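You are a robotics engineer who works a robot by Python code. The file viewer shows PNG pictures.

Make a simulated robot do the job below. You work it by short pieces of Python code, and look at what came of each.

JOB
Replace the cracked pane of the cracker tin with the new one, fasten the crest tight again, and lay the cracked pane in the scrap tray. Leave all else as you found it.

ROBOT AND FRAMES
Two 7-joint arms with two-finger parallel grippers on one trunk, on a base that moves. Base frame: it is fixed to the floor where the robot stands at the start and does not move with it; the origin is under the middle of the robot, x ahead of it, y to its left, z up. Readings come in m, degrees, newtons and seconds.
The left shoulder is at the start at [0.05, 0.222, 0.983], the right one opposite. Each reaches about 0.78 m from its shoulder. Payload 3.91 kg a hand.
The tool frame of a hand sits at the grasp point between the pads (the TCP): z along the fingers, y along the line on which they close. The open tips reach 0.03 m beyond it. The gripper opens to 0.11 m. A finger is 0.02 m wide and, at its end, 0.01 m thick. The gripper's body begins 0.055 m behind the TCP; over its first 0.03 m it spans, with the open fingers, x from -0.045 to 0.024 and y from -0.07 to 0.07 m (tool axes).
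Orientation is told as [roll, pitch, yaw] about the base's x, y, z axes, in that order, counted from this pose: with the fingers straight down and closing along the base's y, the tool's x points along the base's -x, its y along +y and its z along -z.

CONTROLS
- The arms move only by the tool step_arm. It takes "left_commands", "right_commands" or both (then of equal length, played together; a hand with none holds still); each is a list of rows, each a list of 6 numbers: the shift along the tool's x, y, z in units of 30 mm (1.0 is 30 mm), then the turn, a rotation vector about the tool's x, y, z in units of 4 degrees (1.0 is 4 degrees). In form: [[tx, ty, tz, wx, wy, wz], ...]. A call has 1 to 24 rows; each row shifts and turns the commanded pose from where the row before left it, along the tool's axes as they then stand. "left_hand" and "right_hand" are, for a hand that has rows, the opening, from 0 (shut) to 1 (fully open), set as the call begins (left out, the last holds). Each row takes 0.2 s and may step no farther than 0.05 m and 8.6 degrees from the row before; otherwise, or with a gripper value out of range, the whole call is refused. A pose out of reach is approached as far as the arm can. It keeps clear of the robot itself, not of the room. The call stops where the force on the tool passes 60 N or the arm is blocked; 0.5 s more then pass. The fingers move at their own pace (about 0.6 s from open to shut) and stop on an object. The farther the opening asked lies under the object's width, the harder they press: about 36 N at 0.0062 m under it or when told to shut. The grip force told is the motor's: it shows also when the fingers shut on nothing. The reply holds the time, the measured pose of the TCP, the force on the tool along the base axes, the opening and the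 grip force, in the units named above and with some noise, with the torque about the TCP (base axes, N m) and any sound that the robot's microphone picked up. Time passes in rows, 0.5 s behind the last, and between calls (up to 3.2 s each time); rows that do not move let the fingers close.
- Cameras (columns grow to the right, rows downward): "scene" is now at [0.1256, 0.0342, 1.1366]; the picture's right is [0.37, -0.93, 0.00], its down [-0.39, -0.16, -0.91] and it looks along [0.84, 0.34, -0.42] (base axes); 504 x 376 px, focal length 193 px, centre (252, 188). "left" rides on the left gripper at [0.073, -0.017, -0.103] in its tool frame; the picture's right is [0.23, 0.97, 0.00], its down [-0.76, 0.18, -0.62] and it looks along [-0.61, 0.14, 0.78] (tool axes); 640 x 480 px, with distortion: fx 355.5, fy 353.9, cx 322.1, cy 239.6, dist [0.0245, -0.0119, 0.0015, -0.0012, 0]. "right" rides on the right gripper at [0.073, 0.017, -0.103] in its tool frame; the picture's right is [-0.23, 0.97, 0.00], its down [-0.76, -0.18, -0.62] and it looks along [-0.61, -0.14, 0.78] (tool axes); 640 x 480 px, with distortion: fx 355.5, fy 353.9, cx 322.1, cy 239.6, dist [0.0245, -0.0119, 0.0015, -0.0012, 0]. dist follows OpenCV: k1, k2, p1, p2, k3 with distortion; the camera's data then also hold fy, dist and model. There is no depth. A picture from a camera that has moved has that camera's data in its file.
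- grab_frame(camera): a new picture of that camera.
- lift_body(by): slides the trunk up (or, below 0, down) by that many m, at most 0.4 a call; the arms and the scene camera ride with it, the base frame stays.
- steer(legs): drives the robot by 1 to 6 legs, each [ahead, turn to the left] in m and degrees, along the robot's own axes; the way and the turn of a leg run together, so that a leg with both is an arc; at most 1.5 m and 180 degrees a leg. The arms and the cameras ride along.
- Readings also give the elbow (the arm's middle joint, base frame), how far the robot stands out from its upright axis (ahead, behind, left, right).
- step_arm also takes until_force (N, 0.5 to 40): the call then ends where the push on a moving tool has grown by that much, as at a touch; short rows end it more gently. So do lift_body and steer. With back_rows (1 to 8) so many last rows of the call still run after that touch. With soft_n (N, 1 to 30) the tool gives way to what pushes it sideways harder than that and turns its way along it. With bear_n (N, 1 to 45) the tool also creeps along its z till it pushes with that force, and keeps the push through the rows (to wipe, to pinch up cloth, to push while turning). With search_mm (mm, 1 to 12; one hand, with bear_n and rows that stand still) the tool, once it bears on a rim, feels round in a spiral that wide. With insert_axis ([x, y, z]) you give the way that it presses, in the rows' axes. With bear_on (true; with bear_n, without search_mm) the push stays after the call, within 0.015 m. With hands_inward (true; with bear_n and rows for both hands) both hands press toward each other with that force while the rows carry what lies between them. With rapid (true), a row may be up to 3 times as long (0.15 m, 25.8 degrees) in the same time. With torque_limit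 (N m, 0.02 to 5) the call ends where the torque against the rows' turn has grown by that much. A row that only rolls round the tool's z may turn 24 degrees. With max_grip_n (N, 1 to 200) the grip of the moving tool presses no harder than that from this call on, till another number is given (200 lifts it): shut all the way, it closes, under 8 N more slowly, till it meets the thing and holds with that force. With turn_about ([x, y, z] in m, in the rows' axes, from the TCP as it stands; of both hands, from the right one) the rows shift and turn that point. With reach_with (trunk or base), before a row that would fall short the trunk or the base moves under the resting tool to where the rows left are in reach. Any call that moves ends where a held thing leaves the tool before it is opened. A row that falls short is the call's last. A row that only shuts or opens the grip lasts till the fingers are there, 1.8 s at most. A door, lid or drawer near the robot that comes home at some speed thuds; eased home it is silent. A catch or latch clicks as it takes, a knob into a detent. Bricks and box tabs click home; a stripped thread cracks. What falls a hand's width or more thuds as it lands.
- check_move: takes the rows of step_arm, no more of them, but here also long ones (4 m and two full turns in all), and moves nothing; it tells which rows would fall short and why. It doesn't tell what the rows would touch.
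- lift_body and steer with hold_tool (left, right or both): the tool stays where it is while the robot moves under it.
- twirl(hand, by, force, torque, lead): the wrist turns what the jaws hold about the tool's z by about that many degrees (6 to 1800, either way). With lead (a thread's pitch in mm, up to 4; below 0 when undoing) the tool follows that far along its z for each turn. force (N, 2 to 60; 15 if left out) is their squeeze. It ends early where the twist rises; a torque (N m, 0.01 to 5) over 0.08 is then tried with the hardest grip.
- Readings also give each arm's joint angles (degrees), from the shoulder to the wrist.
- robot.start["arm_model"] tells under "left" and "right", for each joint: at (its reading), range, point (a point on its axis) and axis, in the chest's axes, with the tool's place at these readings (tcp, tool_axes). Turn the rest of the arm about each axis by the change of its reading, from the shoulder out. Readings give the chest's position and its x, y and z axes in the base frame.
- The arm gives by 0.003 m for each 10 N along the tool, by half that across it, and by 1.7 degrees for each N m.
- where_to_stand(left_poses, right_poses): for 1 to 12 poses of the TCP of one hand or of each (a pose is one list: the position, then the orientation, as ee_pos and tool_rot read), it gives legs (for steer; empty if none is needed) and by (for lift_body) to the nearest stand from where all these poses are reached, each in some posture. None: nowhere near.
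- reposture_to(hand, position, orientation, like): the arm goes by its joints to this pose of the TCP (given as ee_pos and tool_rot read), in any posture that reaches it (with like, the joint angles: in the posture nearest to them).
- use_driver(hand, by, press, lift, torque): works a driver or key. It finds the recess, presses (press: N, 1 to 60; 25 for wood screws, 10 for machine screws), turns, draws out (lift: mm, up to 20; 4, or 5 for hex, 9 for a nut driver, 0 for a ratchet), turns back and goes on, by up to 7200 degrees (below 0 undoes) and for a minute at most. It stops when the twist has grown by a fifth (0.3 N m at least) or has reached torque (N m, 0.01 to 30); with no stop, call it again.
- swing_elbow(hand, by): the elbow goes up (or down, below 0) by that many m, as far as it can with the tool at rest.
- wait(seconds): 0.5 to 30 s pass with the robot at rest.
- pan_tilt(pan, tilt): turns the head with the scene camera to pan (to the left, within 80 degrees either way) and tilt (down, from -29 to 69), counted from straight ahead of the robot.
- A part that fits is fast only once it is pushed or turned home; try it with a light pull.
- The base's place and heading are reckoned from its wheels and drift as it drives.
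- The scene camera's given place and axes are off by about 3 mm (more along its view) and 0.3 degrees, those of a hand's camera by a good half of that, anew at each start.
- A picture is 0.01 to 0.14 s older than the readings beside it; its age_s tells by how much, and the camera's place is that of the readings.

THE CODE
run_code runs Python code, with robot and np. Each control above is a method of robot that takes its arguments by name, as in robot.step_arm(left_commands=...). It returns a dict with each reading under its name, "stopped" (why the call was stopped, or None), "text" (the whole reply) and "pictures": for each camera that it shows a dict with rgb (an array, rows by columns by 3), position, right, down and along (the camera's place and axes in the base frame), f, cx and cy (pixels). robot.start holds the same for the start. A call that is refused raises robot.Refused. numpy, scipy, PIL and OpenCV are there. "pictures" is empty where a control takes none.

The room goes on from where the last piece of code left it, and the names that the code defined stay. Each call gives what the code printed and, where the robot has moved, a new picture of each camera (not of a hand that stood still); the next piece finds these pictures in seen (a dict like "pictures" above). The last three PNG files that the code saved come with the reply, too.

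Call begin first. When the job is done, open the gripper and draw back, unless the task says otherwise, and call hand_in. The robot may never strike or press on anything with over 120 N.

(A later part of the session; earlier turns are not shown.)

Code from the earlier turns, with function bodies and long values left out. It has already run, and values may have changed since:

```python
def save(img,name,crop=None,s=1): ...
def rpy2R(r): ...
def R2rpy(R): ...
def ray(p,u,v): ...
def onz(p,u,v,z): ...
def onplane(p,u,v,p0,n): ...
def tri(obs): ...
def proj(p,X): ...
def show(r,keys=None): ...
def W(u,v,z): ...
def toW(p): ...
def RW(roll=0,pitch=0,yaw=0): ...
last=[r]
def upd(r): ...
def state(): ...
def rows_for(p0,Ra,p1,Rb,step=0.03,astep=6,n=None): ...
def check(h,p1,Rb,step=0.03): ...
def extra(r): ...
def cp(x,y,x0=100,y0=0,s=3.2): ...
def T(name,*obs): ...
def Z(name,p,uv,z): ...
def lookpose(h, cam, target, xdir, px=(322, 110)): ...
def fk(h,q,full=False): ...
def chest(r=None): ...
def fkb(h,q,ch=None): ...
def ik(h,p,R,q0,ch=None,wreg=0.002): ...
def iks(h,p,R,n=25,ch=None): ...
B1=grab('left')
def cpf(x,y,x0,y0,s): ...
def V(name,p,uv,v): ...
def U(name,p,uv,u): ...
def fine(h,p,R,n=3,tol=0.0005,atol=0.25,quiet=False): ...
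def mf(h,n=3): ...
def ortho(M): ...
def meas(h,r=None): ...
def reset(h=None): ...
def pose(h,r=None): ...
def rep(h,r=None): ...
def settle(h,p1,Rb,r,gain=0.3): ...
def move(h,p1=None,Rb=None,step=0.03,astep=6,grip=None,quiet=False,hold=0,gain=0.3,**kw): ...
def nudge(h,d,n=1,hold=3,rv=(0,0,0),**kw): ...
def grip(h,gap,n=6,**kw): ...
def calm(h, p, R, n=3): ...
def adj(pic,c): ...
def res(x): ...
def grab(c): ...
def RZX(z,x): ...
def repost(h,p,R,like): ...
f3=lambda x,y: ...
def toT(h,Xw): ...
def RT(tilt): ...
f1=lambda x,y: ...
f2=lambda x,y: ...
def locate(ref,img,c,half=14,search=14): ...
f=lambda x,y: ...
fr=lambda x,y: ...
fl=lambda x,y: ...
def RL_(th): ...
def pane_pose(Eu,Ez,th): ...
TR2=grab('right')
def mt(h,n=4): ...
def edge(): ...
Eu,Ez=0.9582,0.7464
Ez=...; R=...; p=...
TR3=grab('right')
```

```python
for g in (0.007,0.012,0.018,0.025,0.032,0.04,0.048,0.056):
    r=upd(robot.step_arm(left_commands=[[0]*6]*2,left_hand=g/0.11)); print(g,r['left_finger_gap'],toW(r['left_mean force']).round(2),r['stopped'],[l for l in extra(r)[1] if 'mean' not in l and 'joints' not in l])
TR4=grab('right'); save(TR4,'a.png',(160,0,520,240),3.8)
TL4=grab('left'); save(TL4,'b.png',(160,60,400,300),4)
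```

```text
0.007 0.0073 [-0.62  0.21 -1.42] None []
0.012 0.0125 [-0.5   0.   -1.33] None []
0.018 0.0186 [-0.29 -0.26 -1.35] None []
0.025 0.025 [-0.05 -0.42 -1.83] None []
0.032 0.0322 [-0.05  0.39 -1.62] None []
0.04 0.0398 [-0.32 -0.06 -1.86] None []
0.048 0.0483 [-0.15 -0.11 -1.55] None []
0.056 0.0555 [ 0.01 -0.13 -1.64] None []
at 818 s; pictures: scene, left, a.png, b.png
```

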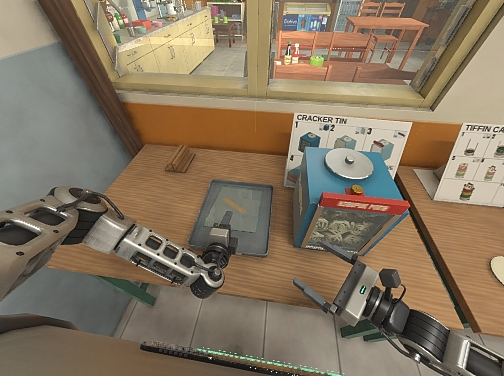

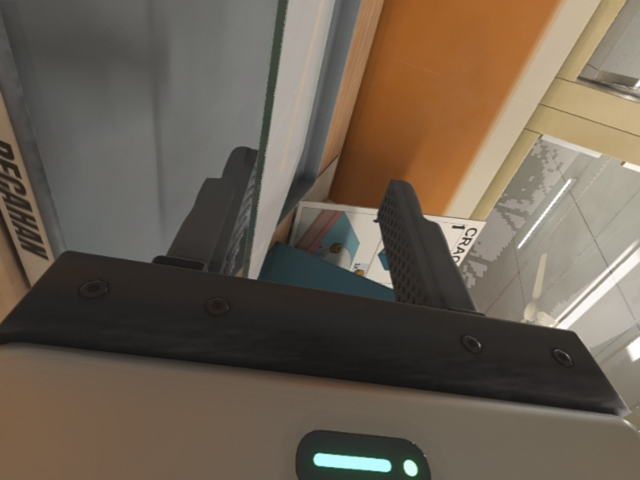

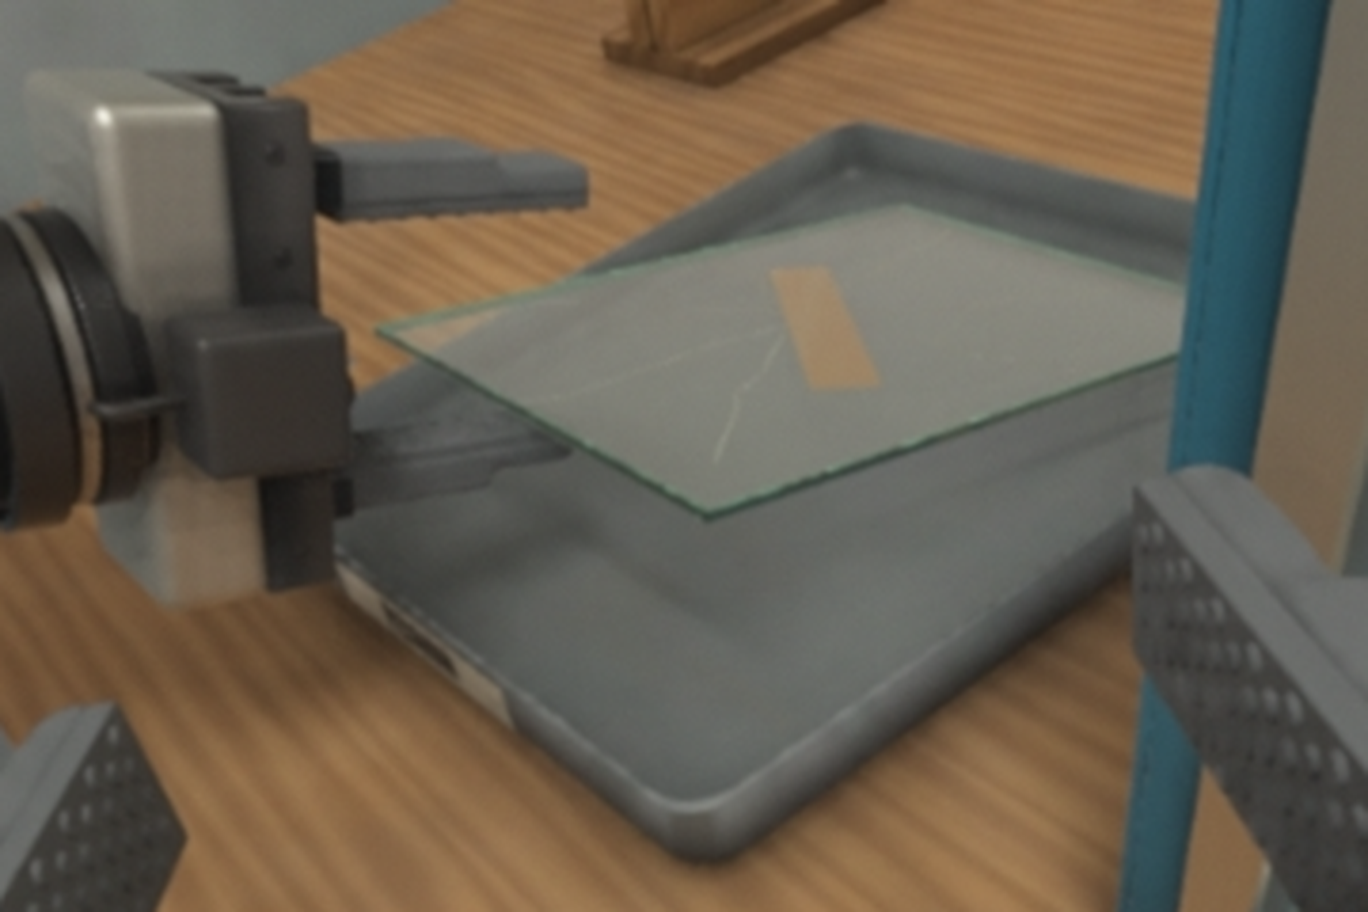

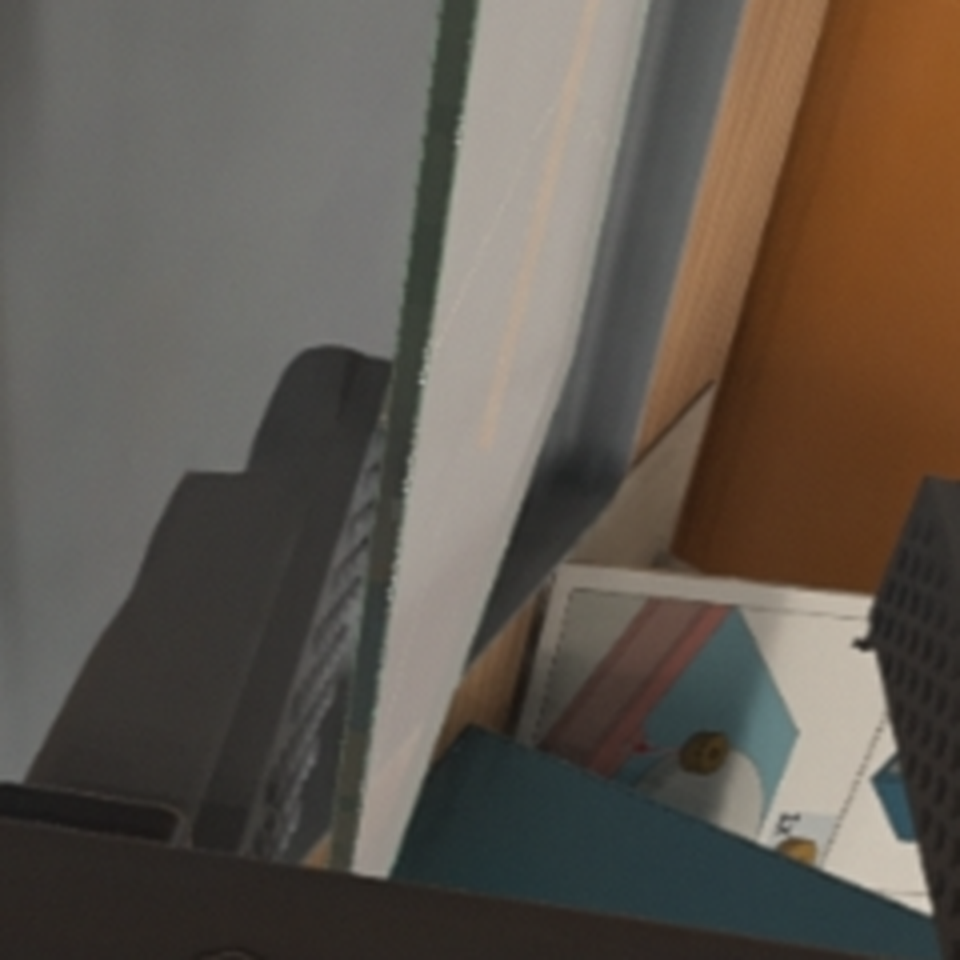

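```python
fo=lambda x,y:cp(x,y,160,0,3.8)
def near_edge(pic,a,b):
    A=V('  L',pic,fo(*a),0.4595);B=V('  R',pic,fo(*b),0.2845); return (A+B)/2
e0=near_edge(TR3,(367,245),(715,413)); e1=near_edge(TR4,(376,331),(708,517))
print(toT('left',e0),toT('left',e1))
V('far L before',TR3,fo(897,208),0.4595);V('far L now',TR4,fo(905,207),0.4595)
```

```text
L [0.7345 0.4595 0.8284]
  R [0.7336 0.2845 0.8289]
  L [0.7275 0.4595 0.8031]
  R [0.7264 0.2845 0.8039]
[-0.     -0.0006  0.0142] [-0.     -0.0267  0.0161]
far L before [0.9598 0.4595 0.7453]
far L now [0.9642 0.4595 0.7437]
at 818 s; pictures: none, as the robot has not moved
```

```python
for g in (0.063,0.07):
    r=upd(robot.step_arm(left_commands=[[0]*6]*2,left_hand=g/0.11))
G=0.07; Ct=np.array([0,-G/2,0.0165])
p,R=pose('left'); C0=toW(p+R@Ct); print(C0)
ZF=0.745; PU=C0[0]+np.sqrt(0.24**2-(C0[2]-ZF)**2); print(PU)
def sup(h,th):
    R=RL_(th); return W(PU-np.sqrt(0.24**2-h**2),0.372,ZF+h)-R@Ct,R
for h,th in [(0.043,24),(0.035,29),(0.028,33),(0.023,35)]:
    p,R=sup(h,th)
    ok=move('left',p,R,step=0.002,astep=1,hold=3,gain=0,until_force=3)
    if not ok: break
TR5=grab('right'); save(TR5,'a.png',(160,0,520,240),3.8)
TL5=grab('left'); save(TL5,'b.png',(140,60,380,300),4)
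```

```text
[0.7245 0.372  0.7955]
0.9590830872805725
left est [0.7221 0.372  0.8267] read [0.7231 0.3724 0.8254] rpyW [ 66.   0. -90.] F [-0.2  0.2 -1.5] T [0.   0.   0.04] gap 0.0702 gf 0.8 j [  54   30 -123  102  -26  -83   35] 
left est [0.7242 0.372  0.8186] read [0.7248 0.3736 0.8175] rpyW [ 61.   0. -90.] F [-0.1  0.2 -1.7] T [-0.01  0.01  0.01] gap 0.0702 gf 0.6 j [  55   30 -121  102  -21  -80   33] 
left est [0.7259 0.372  0.8113] read [0.7257 0.3719 0.8112] rpyW [ 57.   0. -90.] F [ 0.1 -0.2 -1.7] T [-0.02  0.04  0.  ] gap 0.0705 gf 0.6 j [  56   31 -120  102  -17  -76   31] 
left est [0.7267 0.372  0.8061] read [0.7267 0.3719 0.8051] rpyW [ 55.   0. -90.] F [-0.   0.1 -1.4] T [-0.02 -0.04  0.  ] gap 0.0703 gf 0.6 j [  56   31 -120  101  -15  -74   30]
at 827 s; pictures: scene, left, a.png, b.png
```

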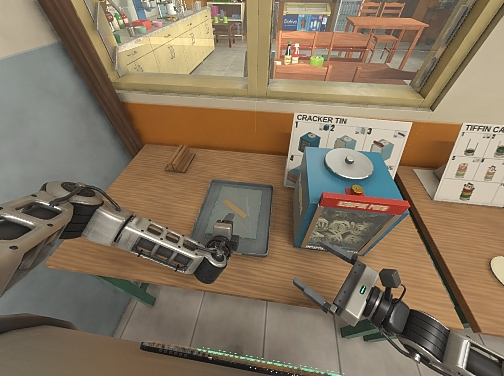

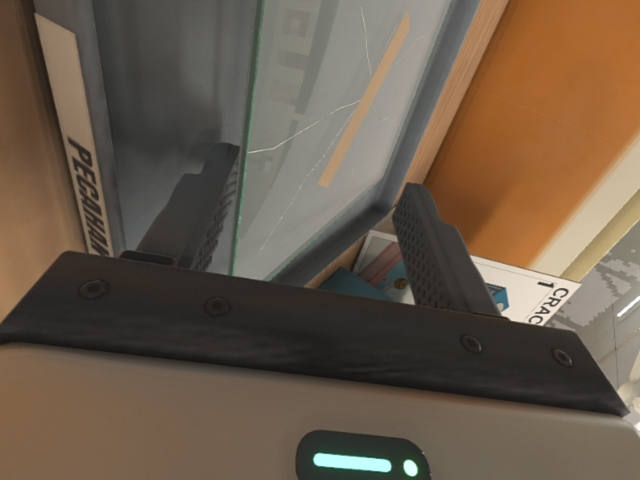

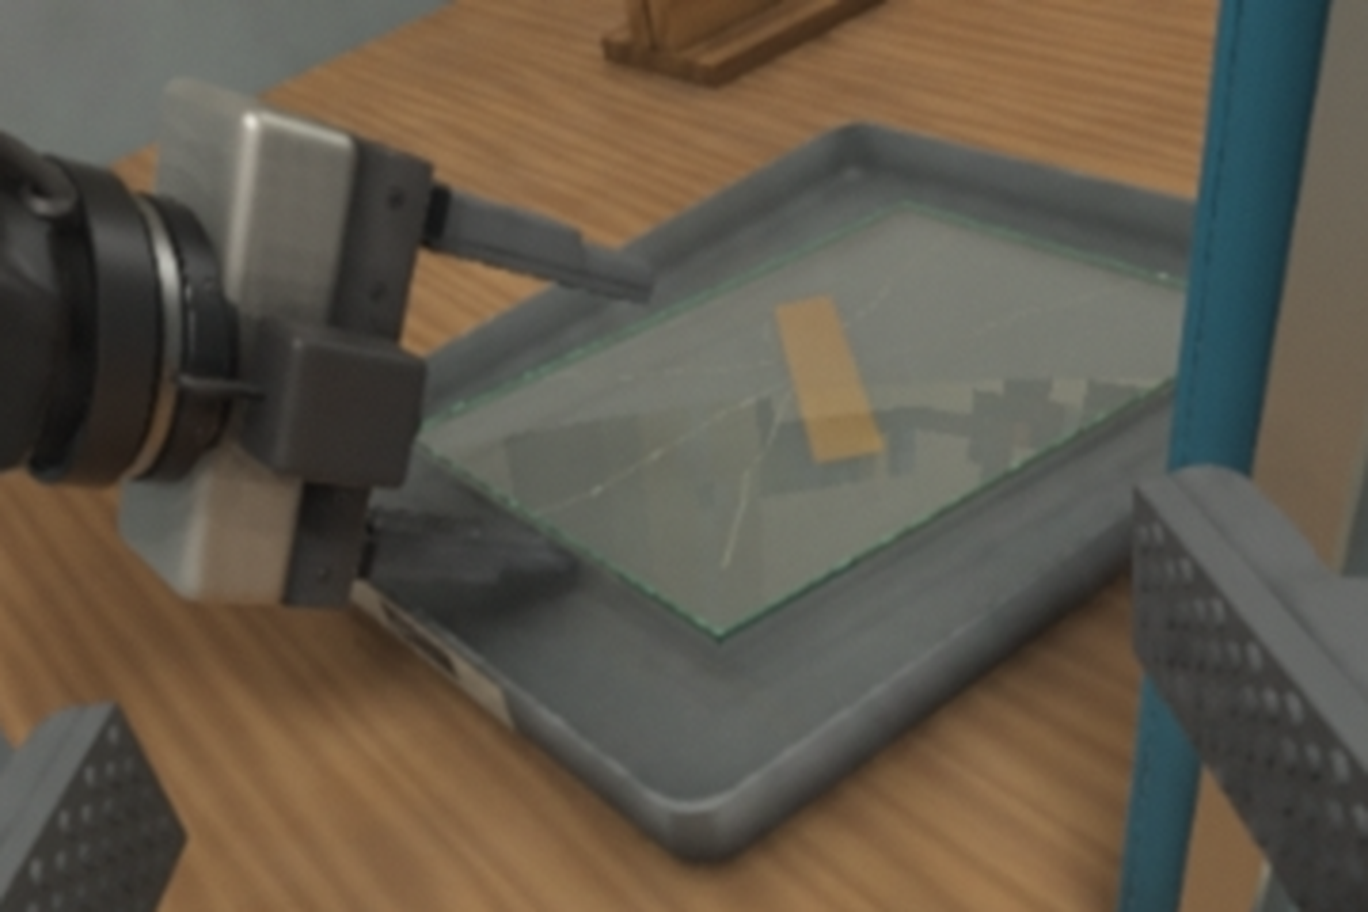

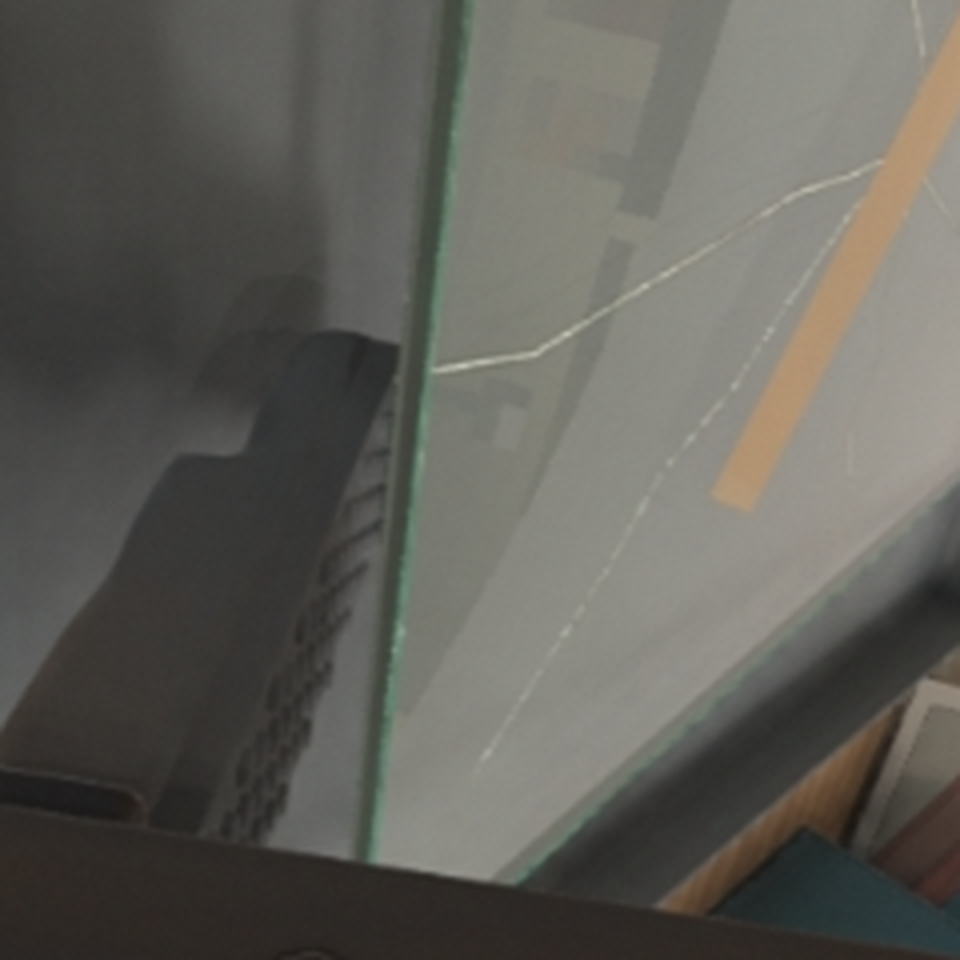

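```python
e=V('R',TR5,fo(720,638),0.2845); print(toT('left',[e[0],0.372,e[2]]))
def tip_pts():
    p,R=pose('left'); return toW(p+R@np.array([0,-G/2,0.03])),toW(p+R@np.array([0,-G/2-0.01,0.03]))
print(tip_pts())
for i in range(12):
    F=nudge('left',(0.0002,0,-0.001),n=1)
    if F[2]>-0.6: break
print(tip_pts())
TR6=grab('right'); save(TR6,'a.png',(220,100,400,220),7)
TL6=grab('left'); save(TL6,'b.png',(140,60,380,300),4)
```

```text
R [0.7231 0.2845 0.7671]
[-0.     -0.0341  0.0194]
(array([0.7312, 0.372 , 0.7603]), array([0.7255, 0.372 , 0.7521]))
left est [0.7269 0.372  0.8051] read [0.7279 0.3727 0.8033] rpyW [ 55.   0. -90.] F [-0.1  0.  -1.5] T [ 0.02 -0.    0.01] gap 0.0701 gf 0.7 j [  56   31 -120  101  -15  -74   30] 
left est [0.7271 0.372  0.8041] read [0.7266 0.3724 0.8041] rpyW [ 55.   0. -90.] F [ 0.1 -0.2 -1.7] T [ 0.04 -0.01  0.  ] gap 0.0701 gf 0.8 j [  56   31 -120  101  -15  -74   31] 
left est [0.7273 0.372  0.8031] read [0.7267 0.3716 0.8012] rpyW [ 55.   0. -90.] F [ 0.3 -0.2 -1.6] T [ 0.02 -0.    0.  ] gap 0.07 gf 0.3 j [  56   30 -121  100  -15  -74   32] 
left est [0.7275 0.372  0.8021] read [0.7267 0.373  0.8006] rpyW [ 55.   0. -90.] F [ 0.   0.1 -1.6] T [0.04 0.   0.03] gap 0.0701 gf 0.9 j [  56   30 -121  100  -15  -74   32] 
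left est [0.7277 0.372  0.8011] read [0.727  0.3733 0.8006] rpyW [ 55.   0. -90.] F [-0.3 -0.1 -1.2] T [-0.06 -0.02  0.  ] gap 0.0701 gf 0.8 j [  56   30 -121  100  -15  -74   32] 
left est [0.7279 0.372  0.8001] read [0.7274 0.3735 0.7992] rpyW [ 55.   0. -90.] F [-0.2 -0.3 -1.6] T [-0.01 -0.03  0.03] gap 0.07 gf 0.5 j [  56   30 -121  100  -15  -74   32] 
left est [0.7281 0.372  0.7991] read [0.7285 0.3719 0.7992] rpyW [ 55.   0. -90.] F [-0.1 -0.1 -1.6] T [ 0.04 -0.01 -0.02] gap 0.07 gf 1.0 j [  56   30 -121  100  -15  -74   32] 
left est [0.7283 0.372  0.7981] read [0.7284 0.3719 0.799 ] rpyW [ 55.   0. -90.] F [-0.6  1.   2.2] T [ 0.02  0.04 -0.02] gap 0.0698 gf 0.0 j [  56   30 -121  100  -15  -74   32] 
(array([0.7328, 0.372 , 0.7523]), array([0.7271, 0.372 , 0.7441]))
at 834 s; pictures: scene, left, a.png, b.png
```

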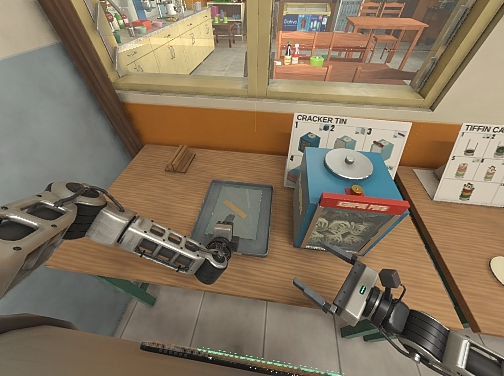

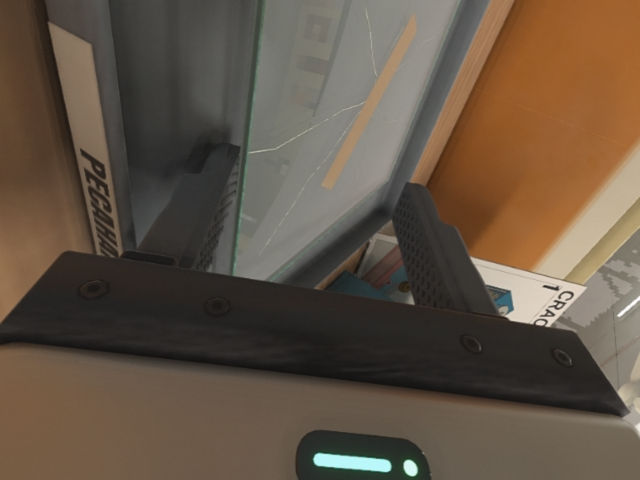

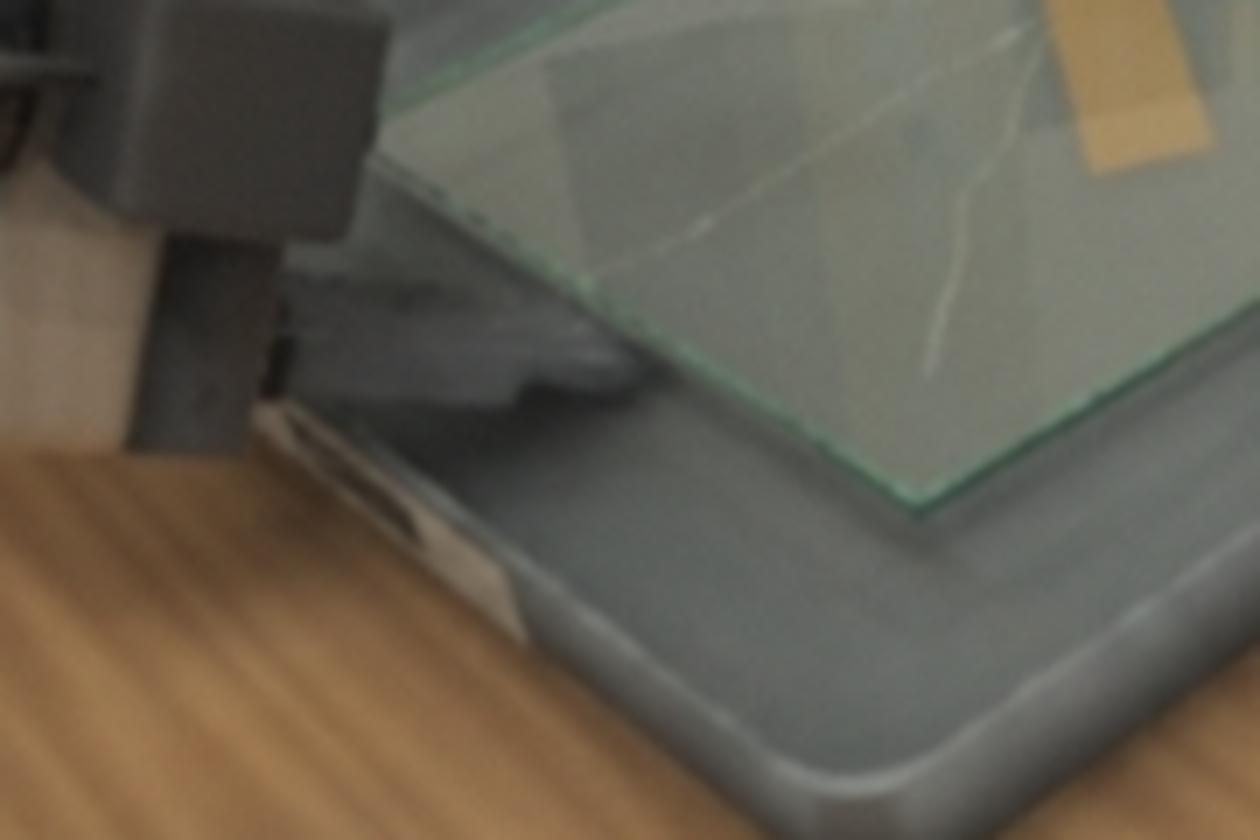

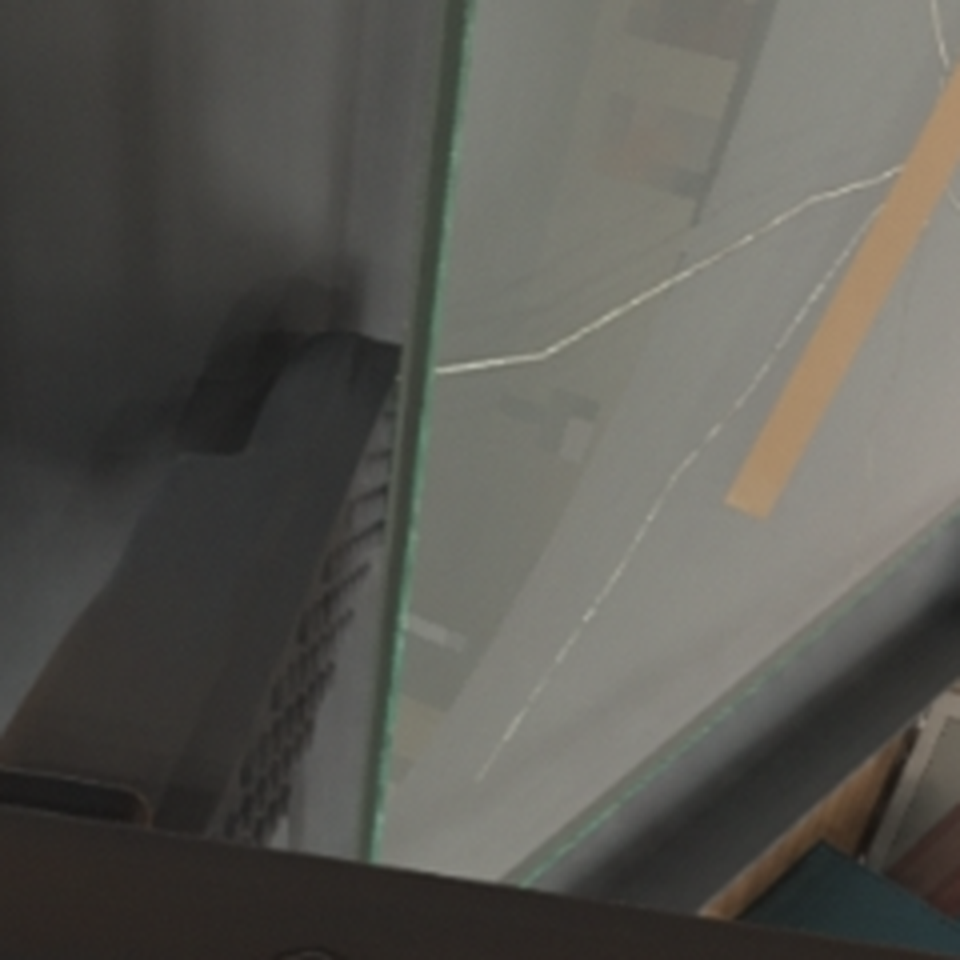

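```python
def wedge(u_tip,th,zc=0.7458):
    R=RL_(th); inner=W(u_tip,0.372,zc+0.01*np.cos(np.radians(th)))
    return inner-R@np.array([0,-G/2,0.03]),R
for u_tip,th in [(0.7326,35),(0.7315,42),(0.7302,49),(0.7288,56),(0.7275,62)]:
    p,R=wedge(u_tip,th); ok=move('left',p,R,step=0.001,astep=1,hold=3,gain=0,until_force=4)
    if not ok: break
TL7=grab('left'); save(TL7,'b.png',(140,60,380,300),4)
TR7=grab('right'); save(TR7,'a.png',(220,100,400,220),7)
```

```text
left est [0.7281 0.372  0.7999] read [0.7282 0.3719 0.7997] rpyW [ 55.   0. -90.] F [-0.1  0.3 -1.5] T [ 0.    0.02 -0.03] gap 0.0704 gf 0.7 j [  56   30 -121  100  -15  -74   32] 
left est [0.7326 0.372  0.7993] read [0.7319 0.3724 0.7989] rpyW [ 48.   0. -90.] F [-0.4  0.1 -1.8] T [0.   0.01 0.  ] gap 0.0701 gf 0.3 j [  59   31 -119  101   -6  -69   27] 
left est [0.7369 0.372  0.798 ] read [0.7371 0.3725 0.7975] rpyW [ 41.   0. -90.] F [-0.3 -0.2 -1. ] T [-0.01 -0.01  0.02] gap 0.07 gf 0.1 j [  62   31 -118  100    5  -64   22] 
left est [0.741  0.372  0.7958] read [0.7399 0.3725 0.7967] rpyW [ 34.   0. -90.] F [ 0.1 -0.  -0. ] T [0. 0. 0.] gap 0.07 gf 0.1 j [  65   30 -118   99   17  -60   17] 
left est [0.7443 0.372  0.7934] read [0.7432 0.3721 0.7937] rpyW [ 28.   0. -90.] F [ 0.1 -0.   0.2] T [ 0.05 -0.02  0.  ] gap 0.07 gf 0.3 j [  67   30 -118   97   27  -57   11]
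at 844 s; pictures: scene, left, b.png, a.png
```

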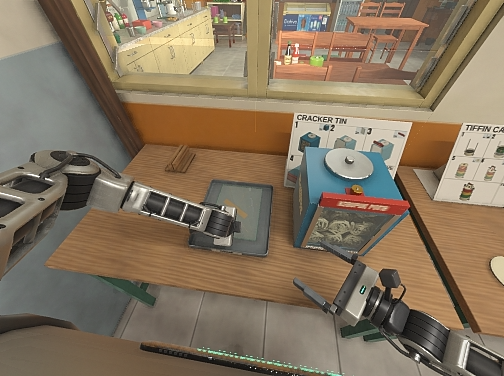

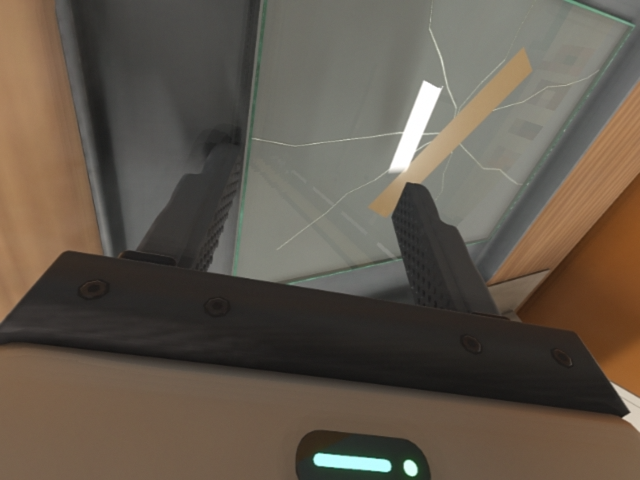

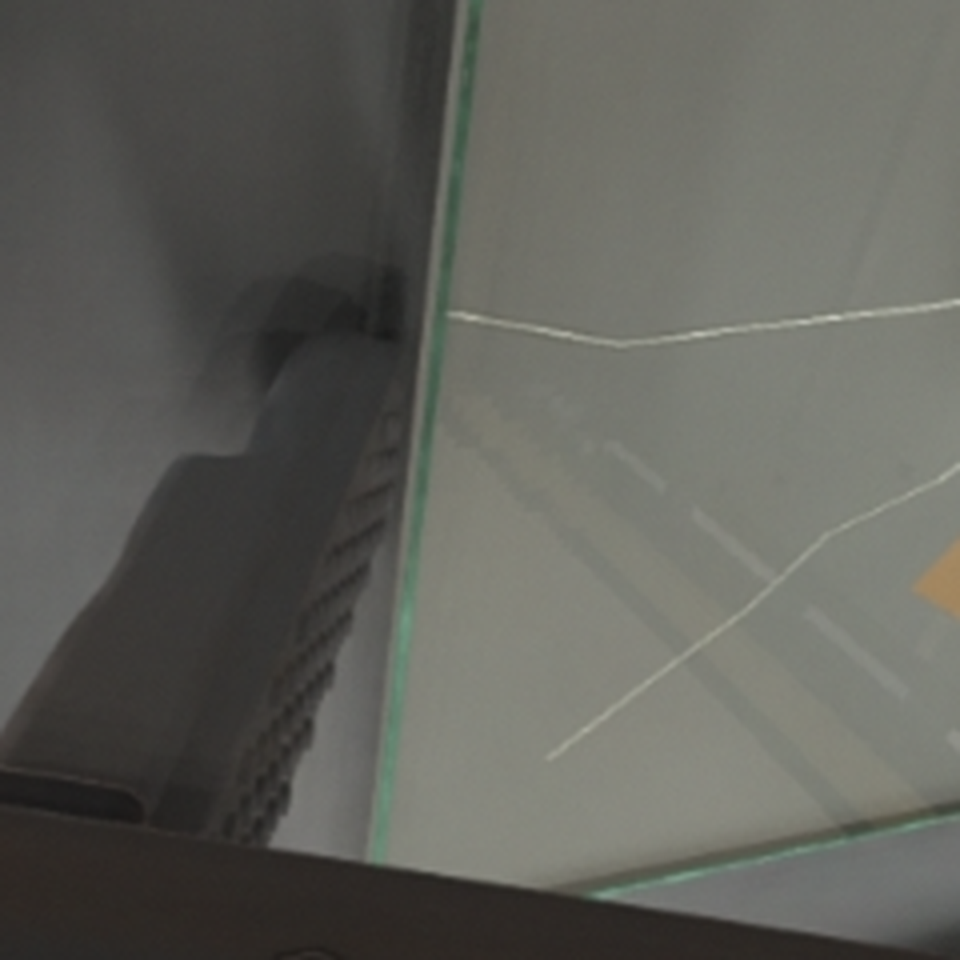

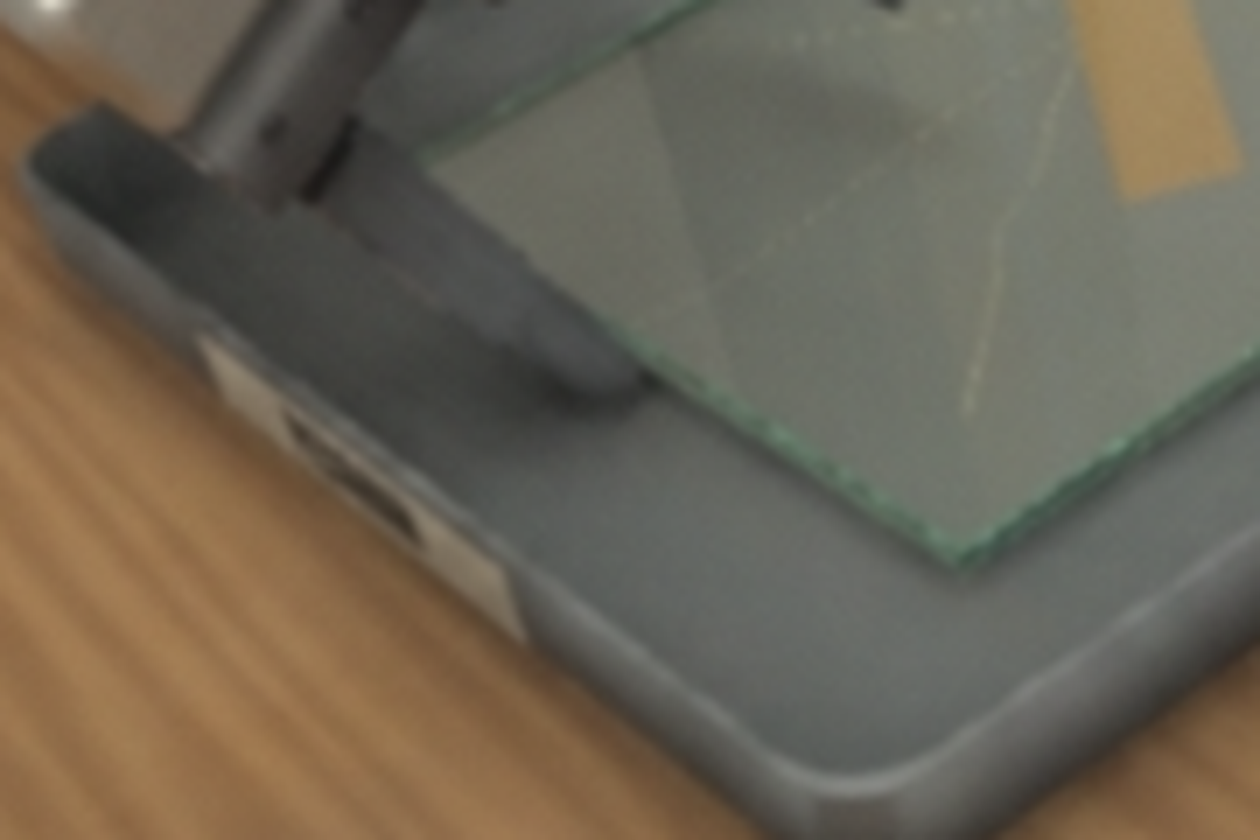

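```python
F=nudge('left',(-0.006,0,0.001),n=4)
p,R=pose('left')
move('left',p-R[:,2]*0.03,R,step=0.005,until_force=3)
move('left',W(0.76,0.40,1.08),RW(0,0,-90),step=0.02,grip=1)
TL8=grab('left')
TR8=grab('right'); save(TR8,'a.png',(160,0,520,240),3.8)
V('near R',TR8,cp(958,560,220,100,7),0.2845)
SC=grab('scene'); save(SC,'b.png',(130,110,430,290),4.6)
```

```text
left est [0.7383 0.372  0.7944] read [0.7385 0.3732 0.7951] rpyW [ 28.   0. -90.] F [-0.   0.4 -0.1] T [-0.    0.03  0.  ] gap 0.07 gf 0.1 j [  67   30 -118   98   26  -58   11] 
left est [0.7241 0.372  0.8209] read [0.7235 0.3715 0.8198] rpyW [ 28.    0.1 -90. ] F [-0.3  0.3  1.2] T [ 0.03 -0.04 -0.04] gap 0.07 gf 0.0 j [  69   33 -118  105   27  -62   12] 
left est [0.7598 0.4002 1.0802] read [0.759  0.4006 1.0798] rpyW [  0.1  -0.1 -90.1] F [-0.2  0.1  0.1] T [-0.01  0.03  0.01] gap 0.11 gf 0.1 j [ 102   39 -100  100   98  -85  -30] 
near R [0.7294 0.2845 0.7465]
at 851 s; pictures: scene, left, a.png, b.png
```

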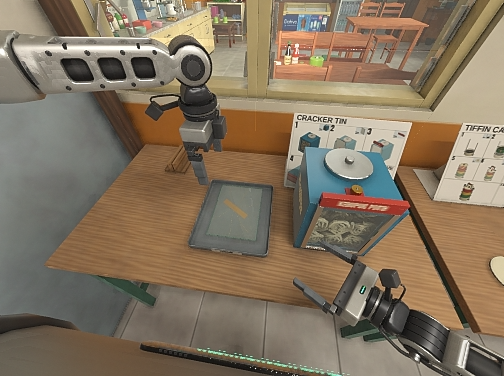

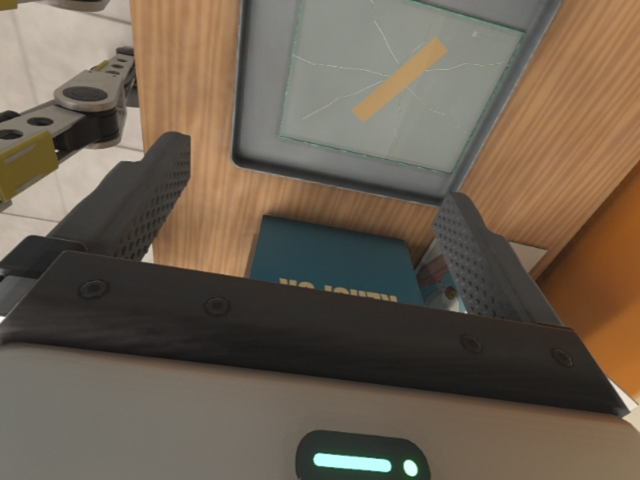

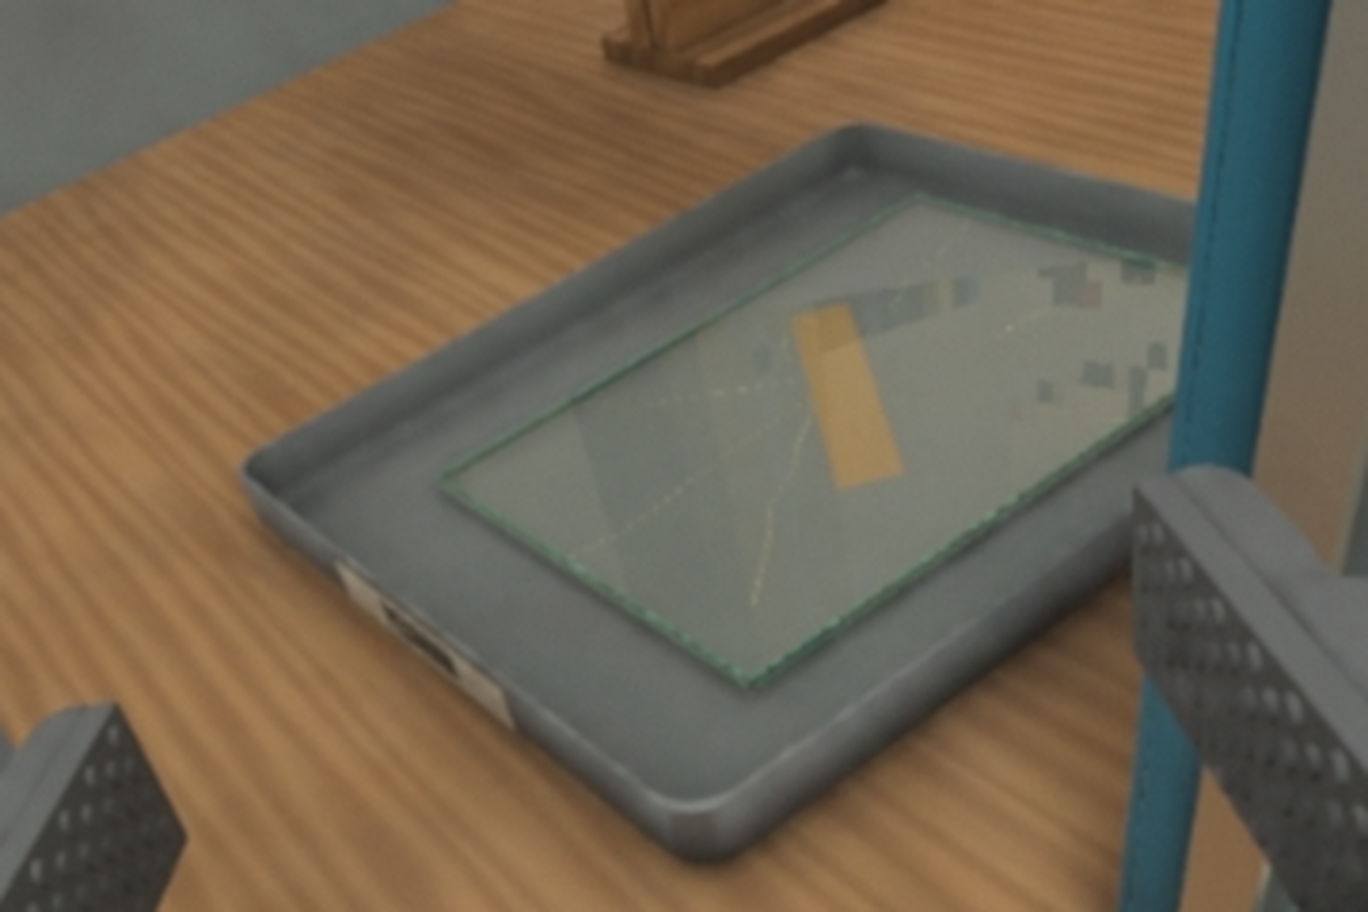

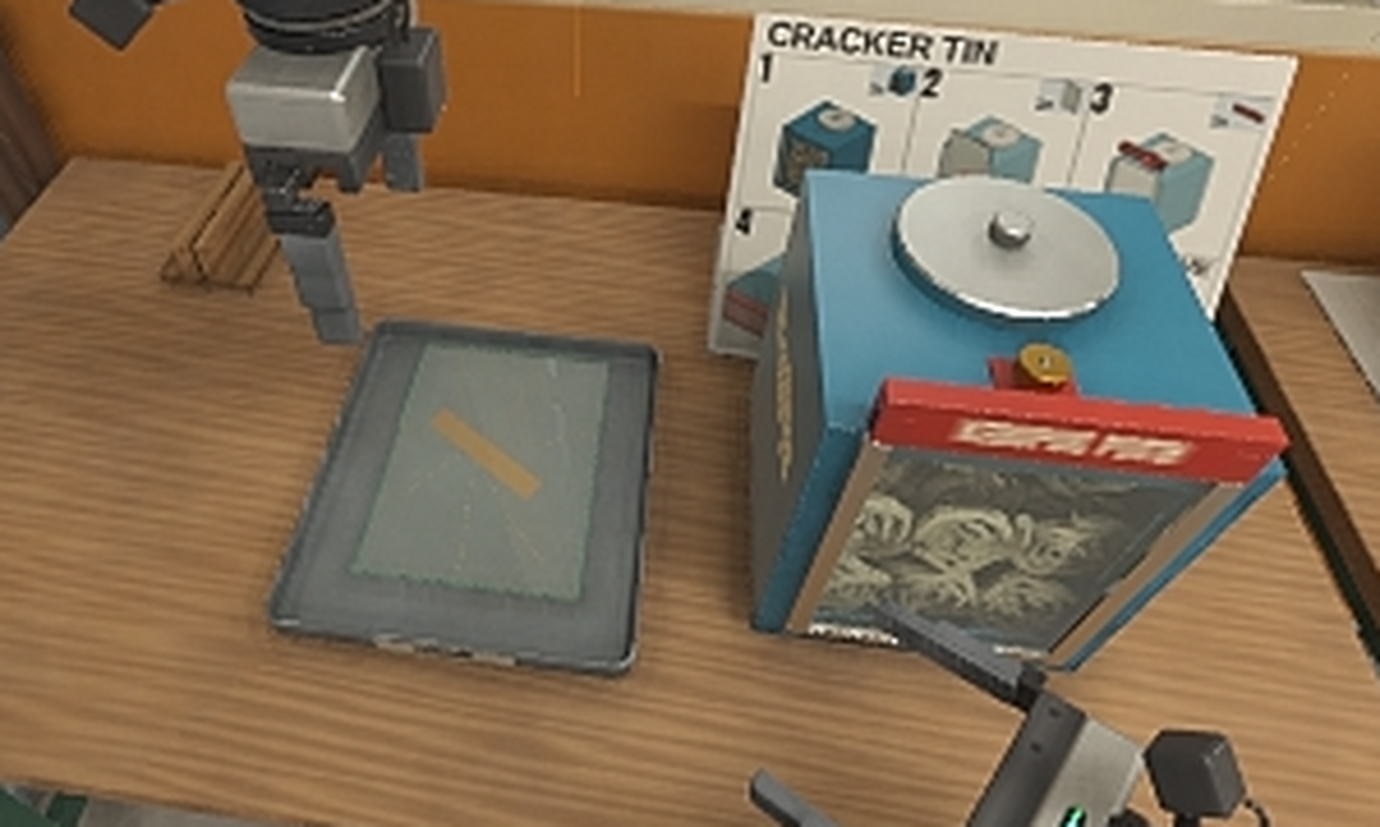

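```python
c=check('right',W(0.59,0.12,0.93),RW(0,0,-115))
if 'every row' in c['text']:
    move('right',W(0.59,0.12,0.93),RW(0,0,-115),step=0.01,astep=4,until_force=5)
    c=check('right',W(0.59,-0.10,1.14),RW(0,0,-110))
    if 'every row' in c['text']: move('right',W(0.59,-0.10,1.14),RW(0,0,-110),step=0.02)
pv,Rv=lookpose('left',(0.725,0.345,1.02),(0.74,0.04,1.0),(0,0,-1))
c=check('left',pv+W(0,0.08,0.05),Rv)
if 'every row' in c['text']:
    move('left',pv+W(0,0.08,0.05),Rv,step=0.015,astep=4)
    c=check('left',pv,Rv)
    if 'every row' in c['text']: move('left',pv,Rv,step=0.01,until_force=4)
BF=grab('left'); save(np.hstack([B1['rgb'][::-1,::-1][300:440,220:400],BF['rgb'][::-1,::-1][300:440,220:400]]),'a.png',None,4)
```

```text
every row is in reach
right est [0.5902 0.12   0.93  ] read [0.5908 0.12   0.9302] rpyW [  -0.1   -0.1 -114.9] F [-0.1 -0.1  0.7] T [-0.01 -0.02 -0.04] gap 0.1101 gf 0.0 j [  37   38  -63  131 -128  106   12] 
every row is in reach
right est [ 0.5901 -0.0999  1.1399] read [ 0.5911 -0.1001  1.1396] rpyW [  -0.1   -0.  -110. ] F [-0.7  0.   0.9] T [-0.03  0.03 -0.03] gap 0.1101 gf 0.2 j [ 57  90 -36 131 -76 105 -27] 
every row is in reach
left est [0.7406 0.302  1.0985] read [0.7405 0.3028 1.0976] rpyW [ -4.6 -68.2 -86.9] F [0.2 0.8 1.1] T [0.   0.02 0.02] gap 0.11 gf 0.2 j [ 69  52 -76 104 135 -46 -65] 
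every row is in reach
left est [0.7401 0.2217 1.0487] read [0.7397 0.2218 1.0479] rpyW [ -4.3 -68.4 -87.2] F [-0.9 -0.6  0.2] T [0.   0.   0.02] gap 0.11 gf 0.0 j [ 66  38 -81  99 128 -36 -63]
at 867 s; pictures: scene, right, left, a.png
```

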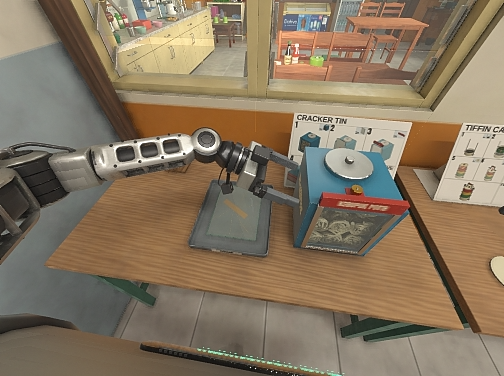

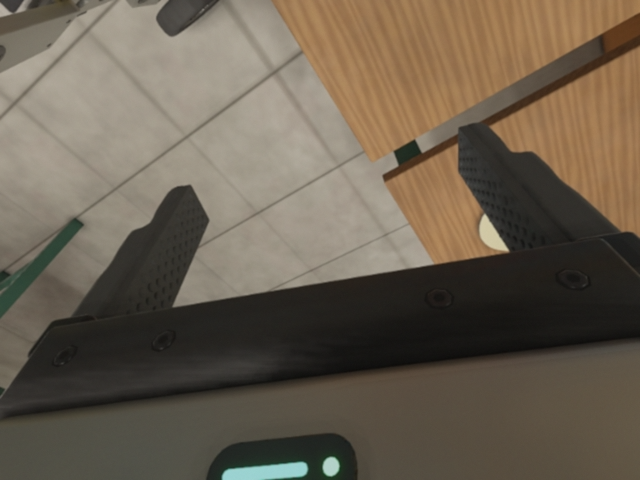

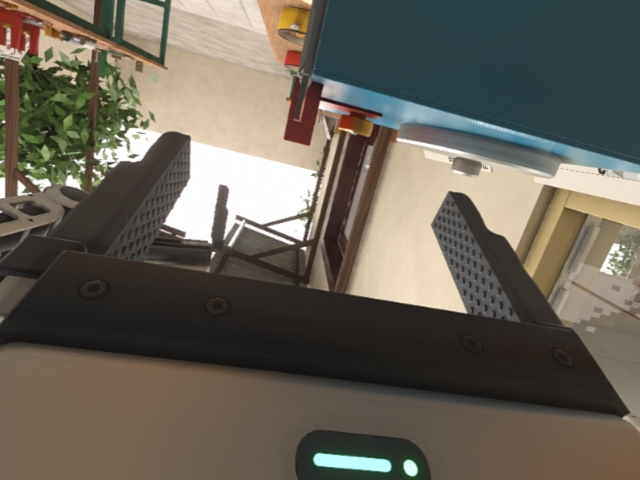

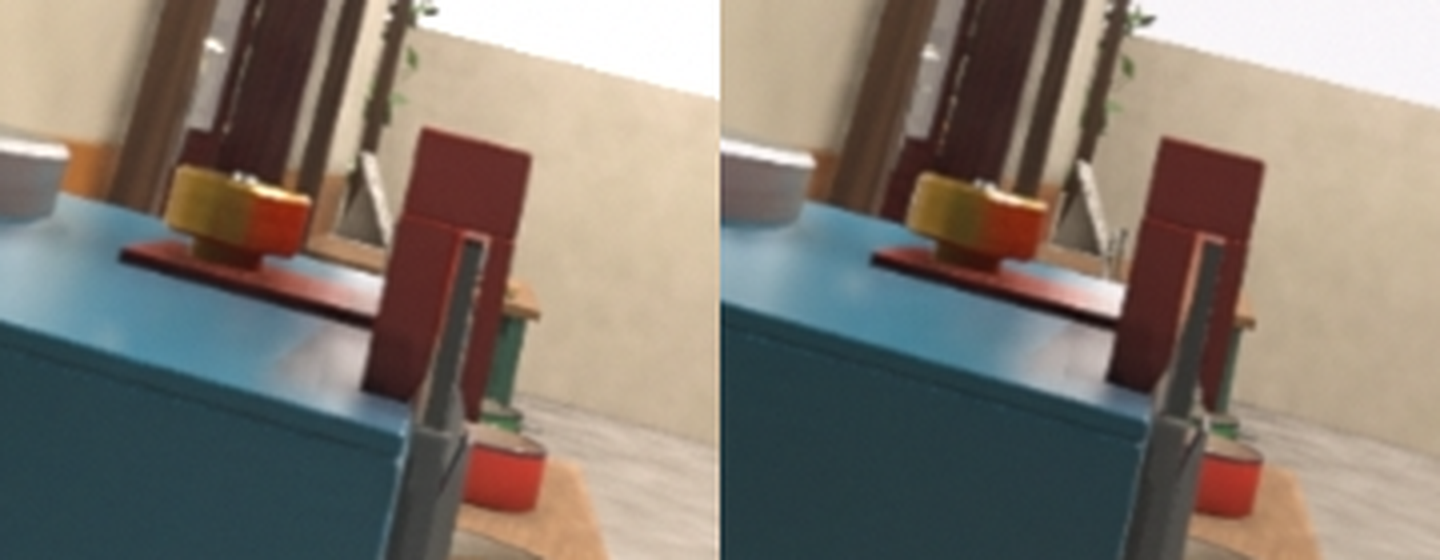

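```python
move('left',pv+W(-0.02,0.12,0.08),Rv,step=0.015)
c=check('left',W(0.64,0.54,1.16),RW(0,0,-90))
if 'every row' in c['text']: move('left',W(0.64,0.54,1.16),RW(0,0,-90),step=0.02,astep=5)
robot.pan_tilt(pan=0,tilt=42); upd(robot.wait(seconds=2)); rep('left'); rep('right')
SC=grab('scene'); save(SC,'a.png',(110,110,504,340),3.6)
```

```text
left est [0.7203 0.3422 1.1288] read [0.7196 0.3429 1.1283] rpyW [ -4.3 -68.4 -87.1] F [ 1.  -0.2 -0.1] T [0.   0.02 0.04] gap 0.11 gf 0.1 j [ 70  60 -74 109 140 -50 -66] 
every row is in reach
left est [0.6399 0.54   1.1604] read [0.6395 0.5393 1.161 ] rpyW [  0.1   0.1 -90. ] F [-0.6 -0.2  0.8] T [-0.01 -0.03 -0.02] gap 0.11 gf 0.0 j [ 102   74  -80  124  105 -106  -37] 
left est [0.6399 0.54   1.1604] read [0.6395 0.5393 1.1611] rpyW [  0.1   0.1 -90. ] F [-0.1  0.  -0. ] T [-0.05  0.    0.04] gap 0.11 gf 0.0 j [ 102   74  -80  124  105 -106  -37] 
right est [ 0.5901 -0.0999  1.1399] read [ 0.5911 -0.0999  1.1394] rpyW [  -0.1   -0.  -110. ] F [-0.1 -0.1  0. ] T [-0.01 -0.02  0.01] gap 0.1101 gf 0.1 j [ 57  90 -36 131 -76 106 -27]
at 876 s; pictures: scene, left, a.png
```

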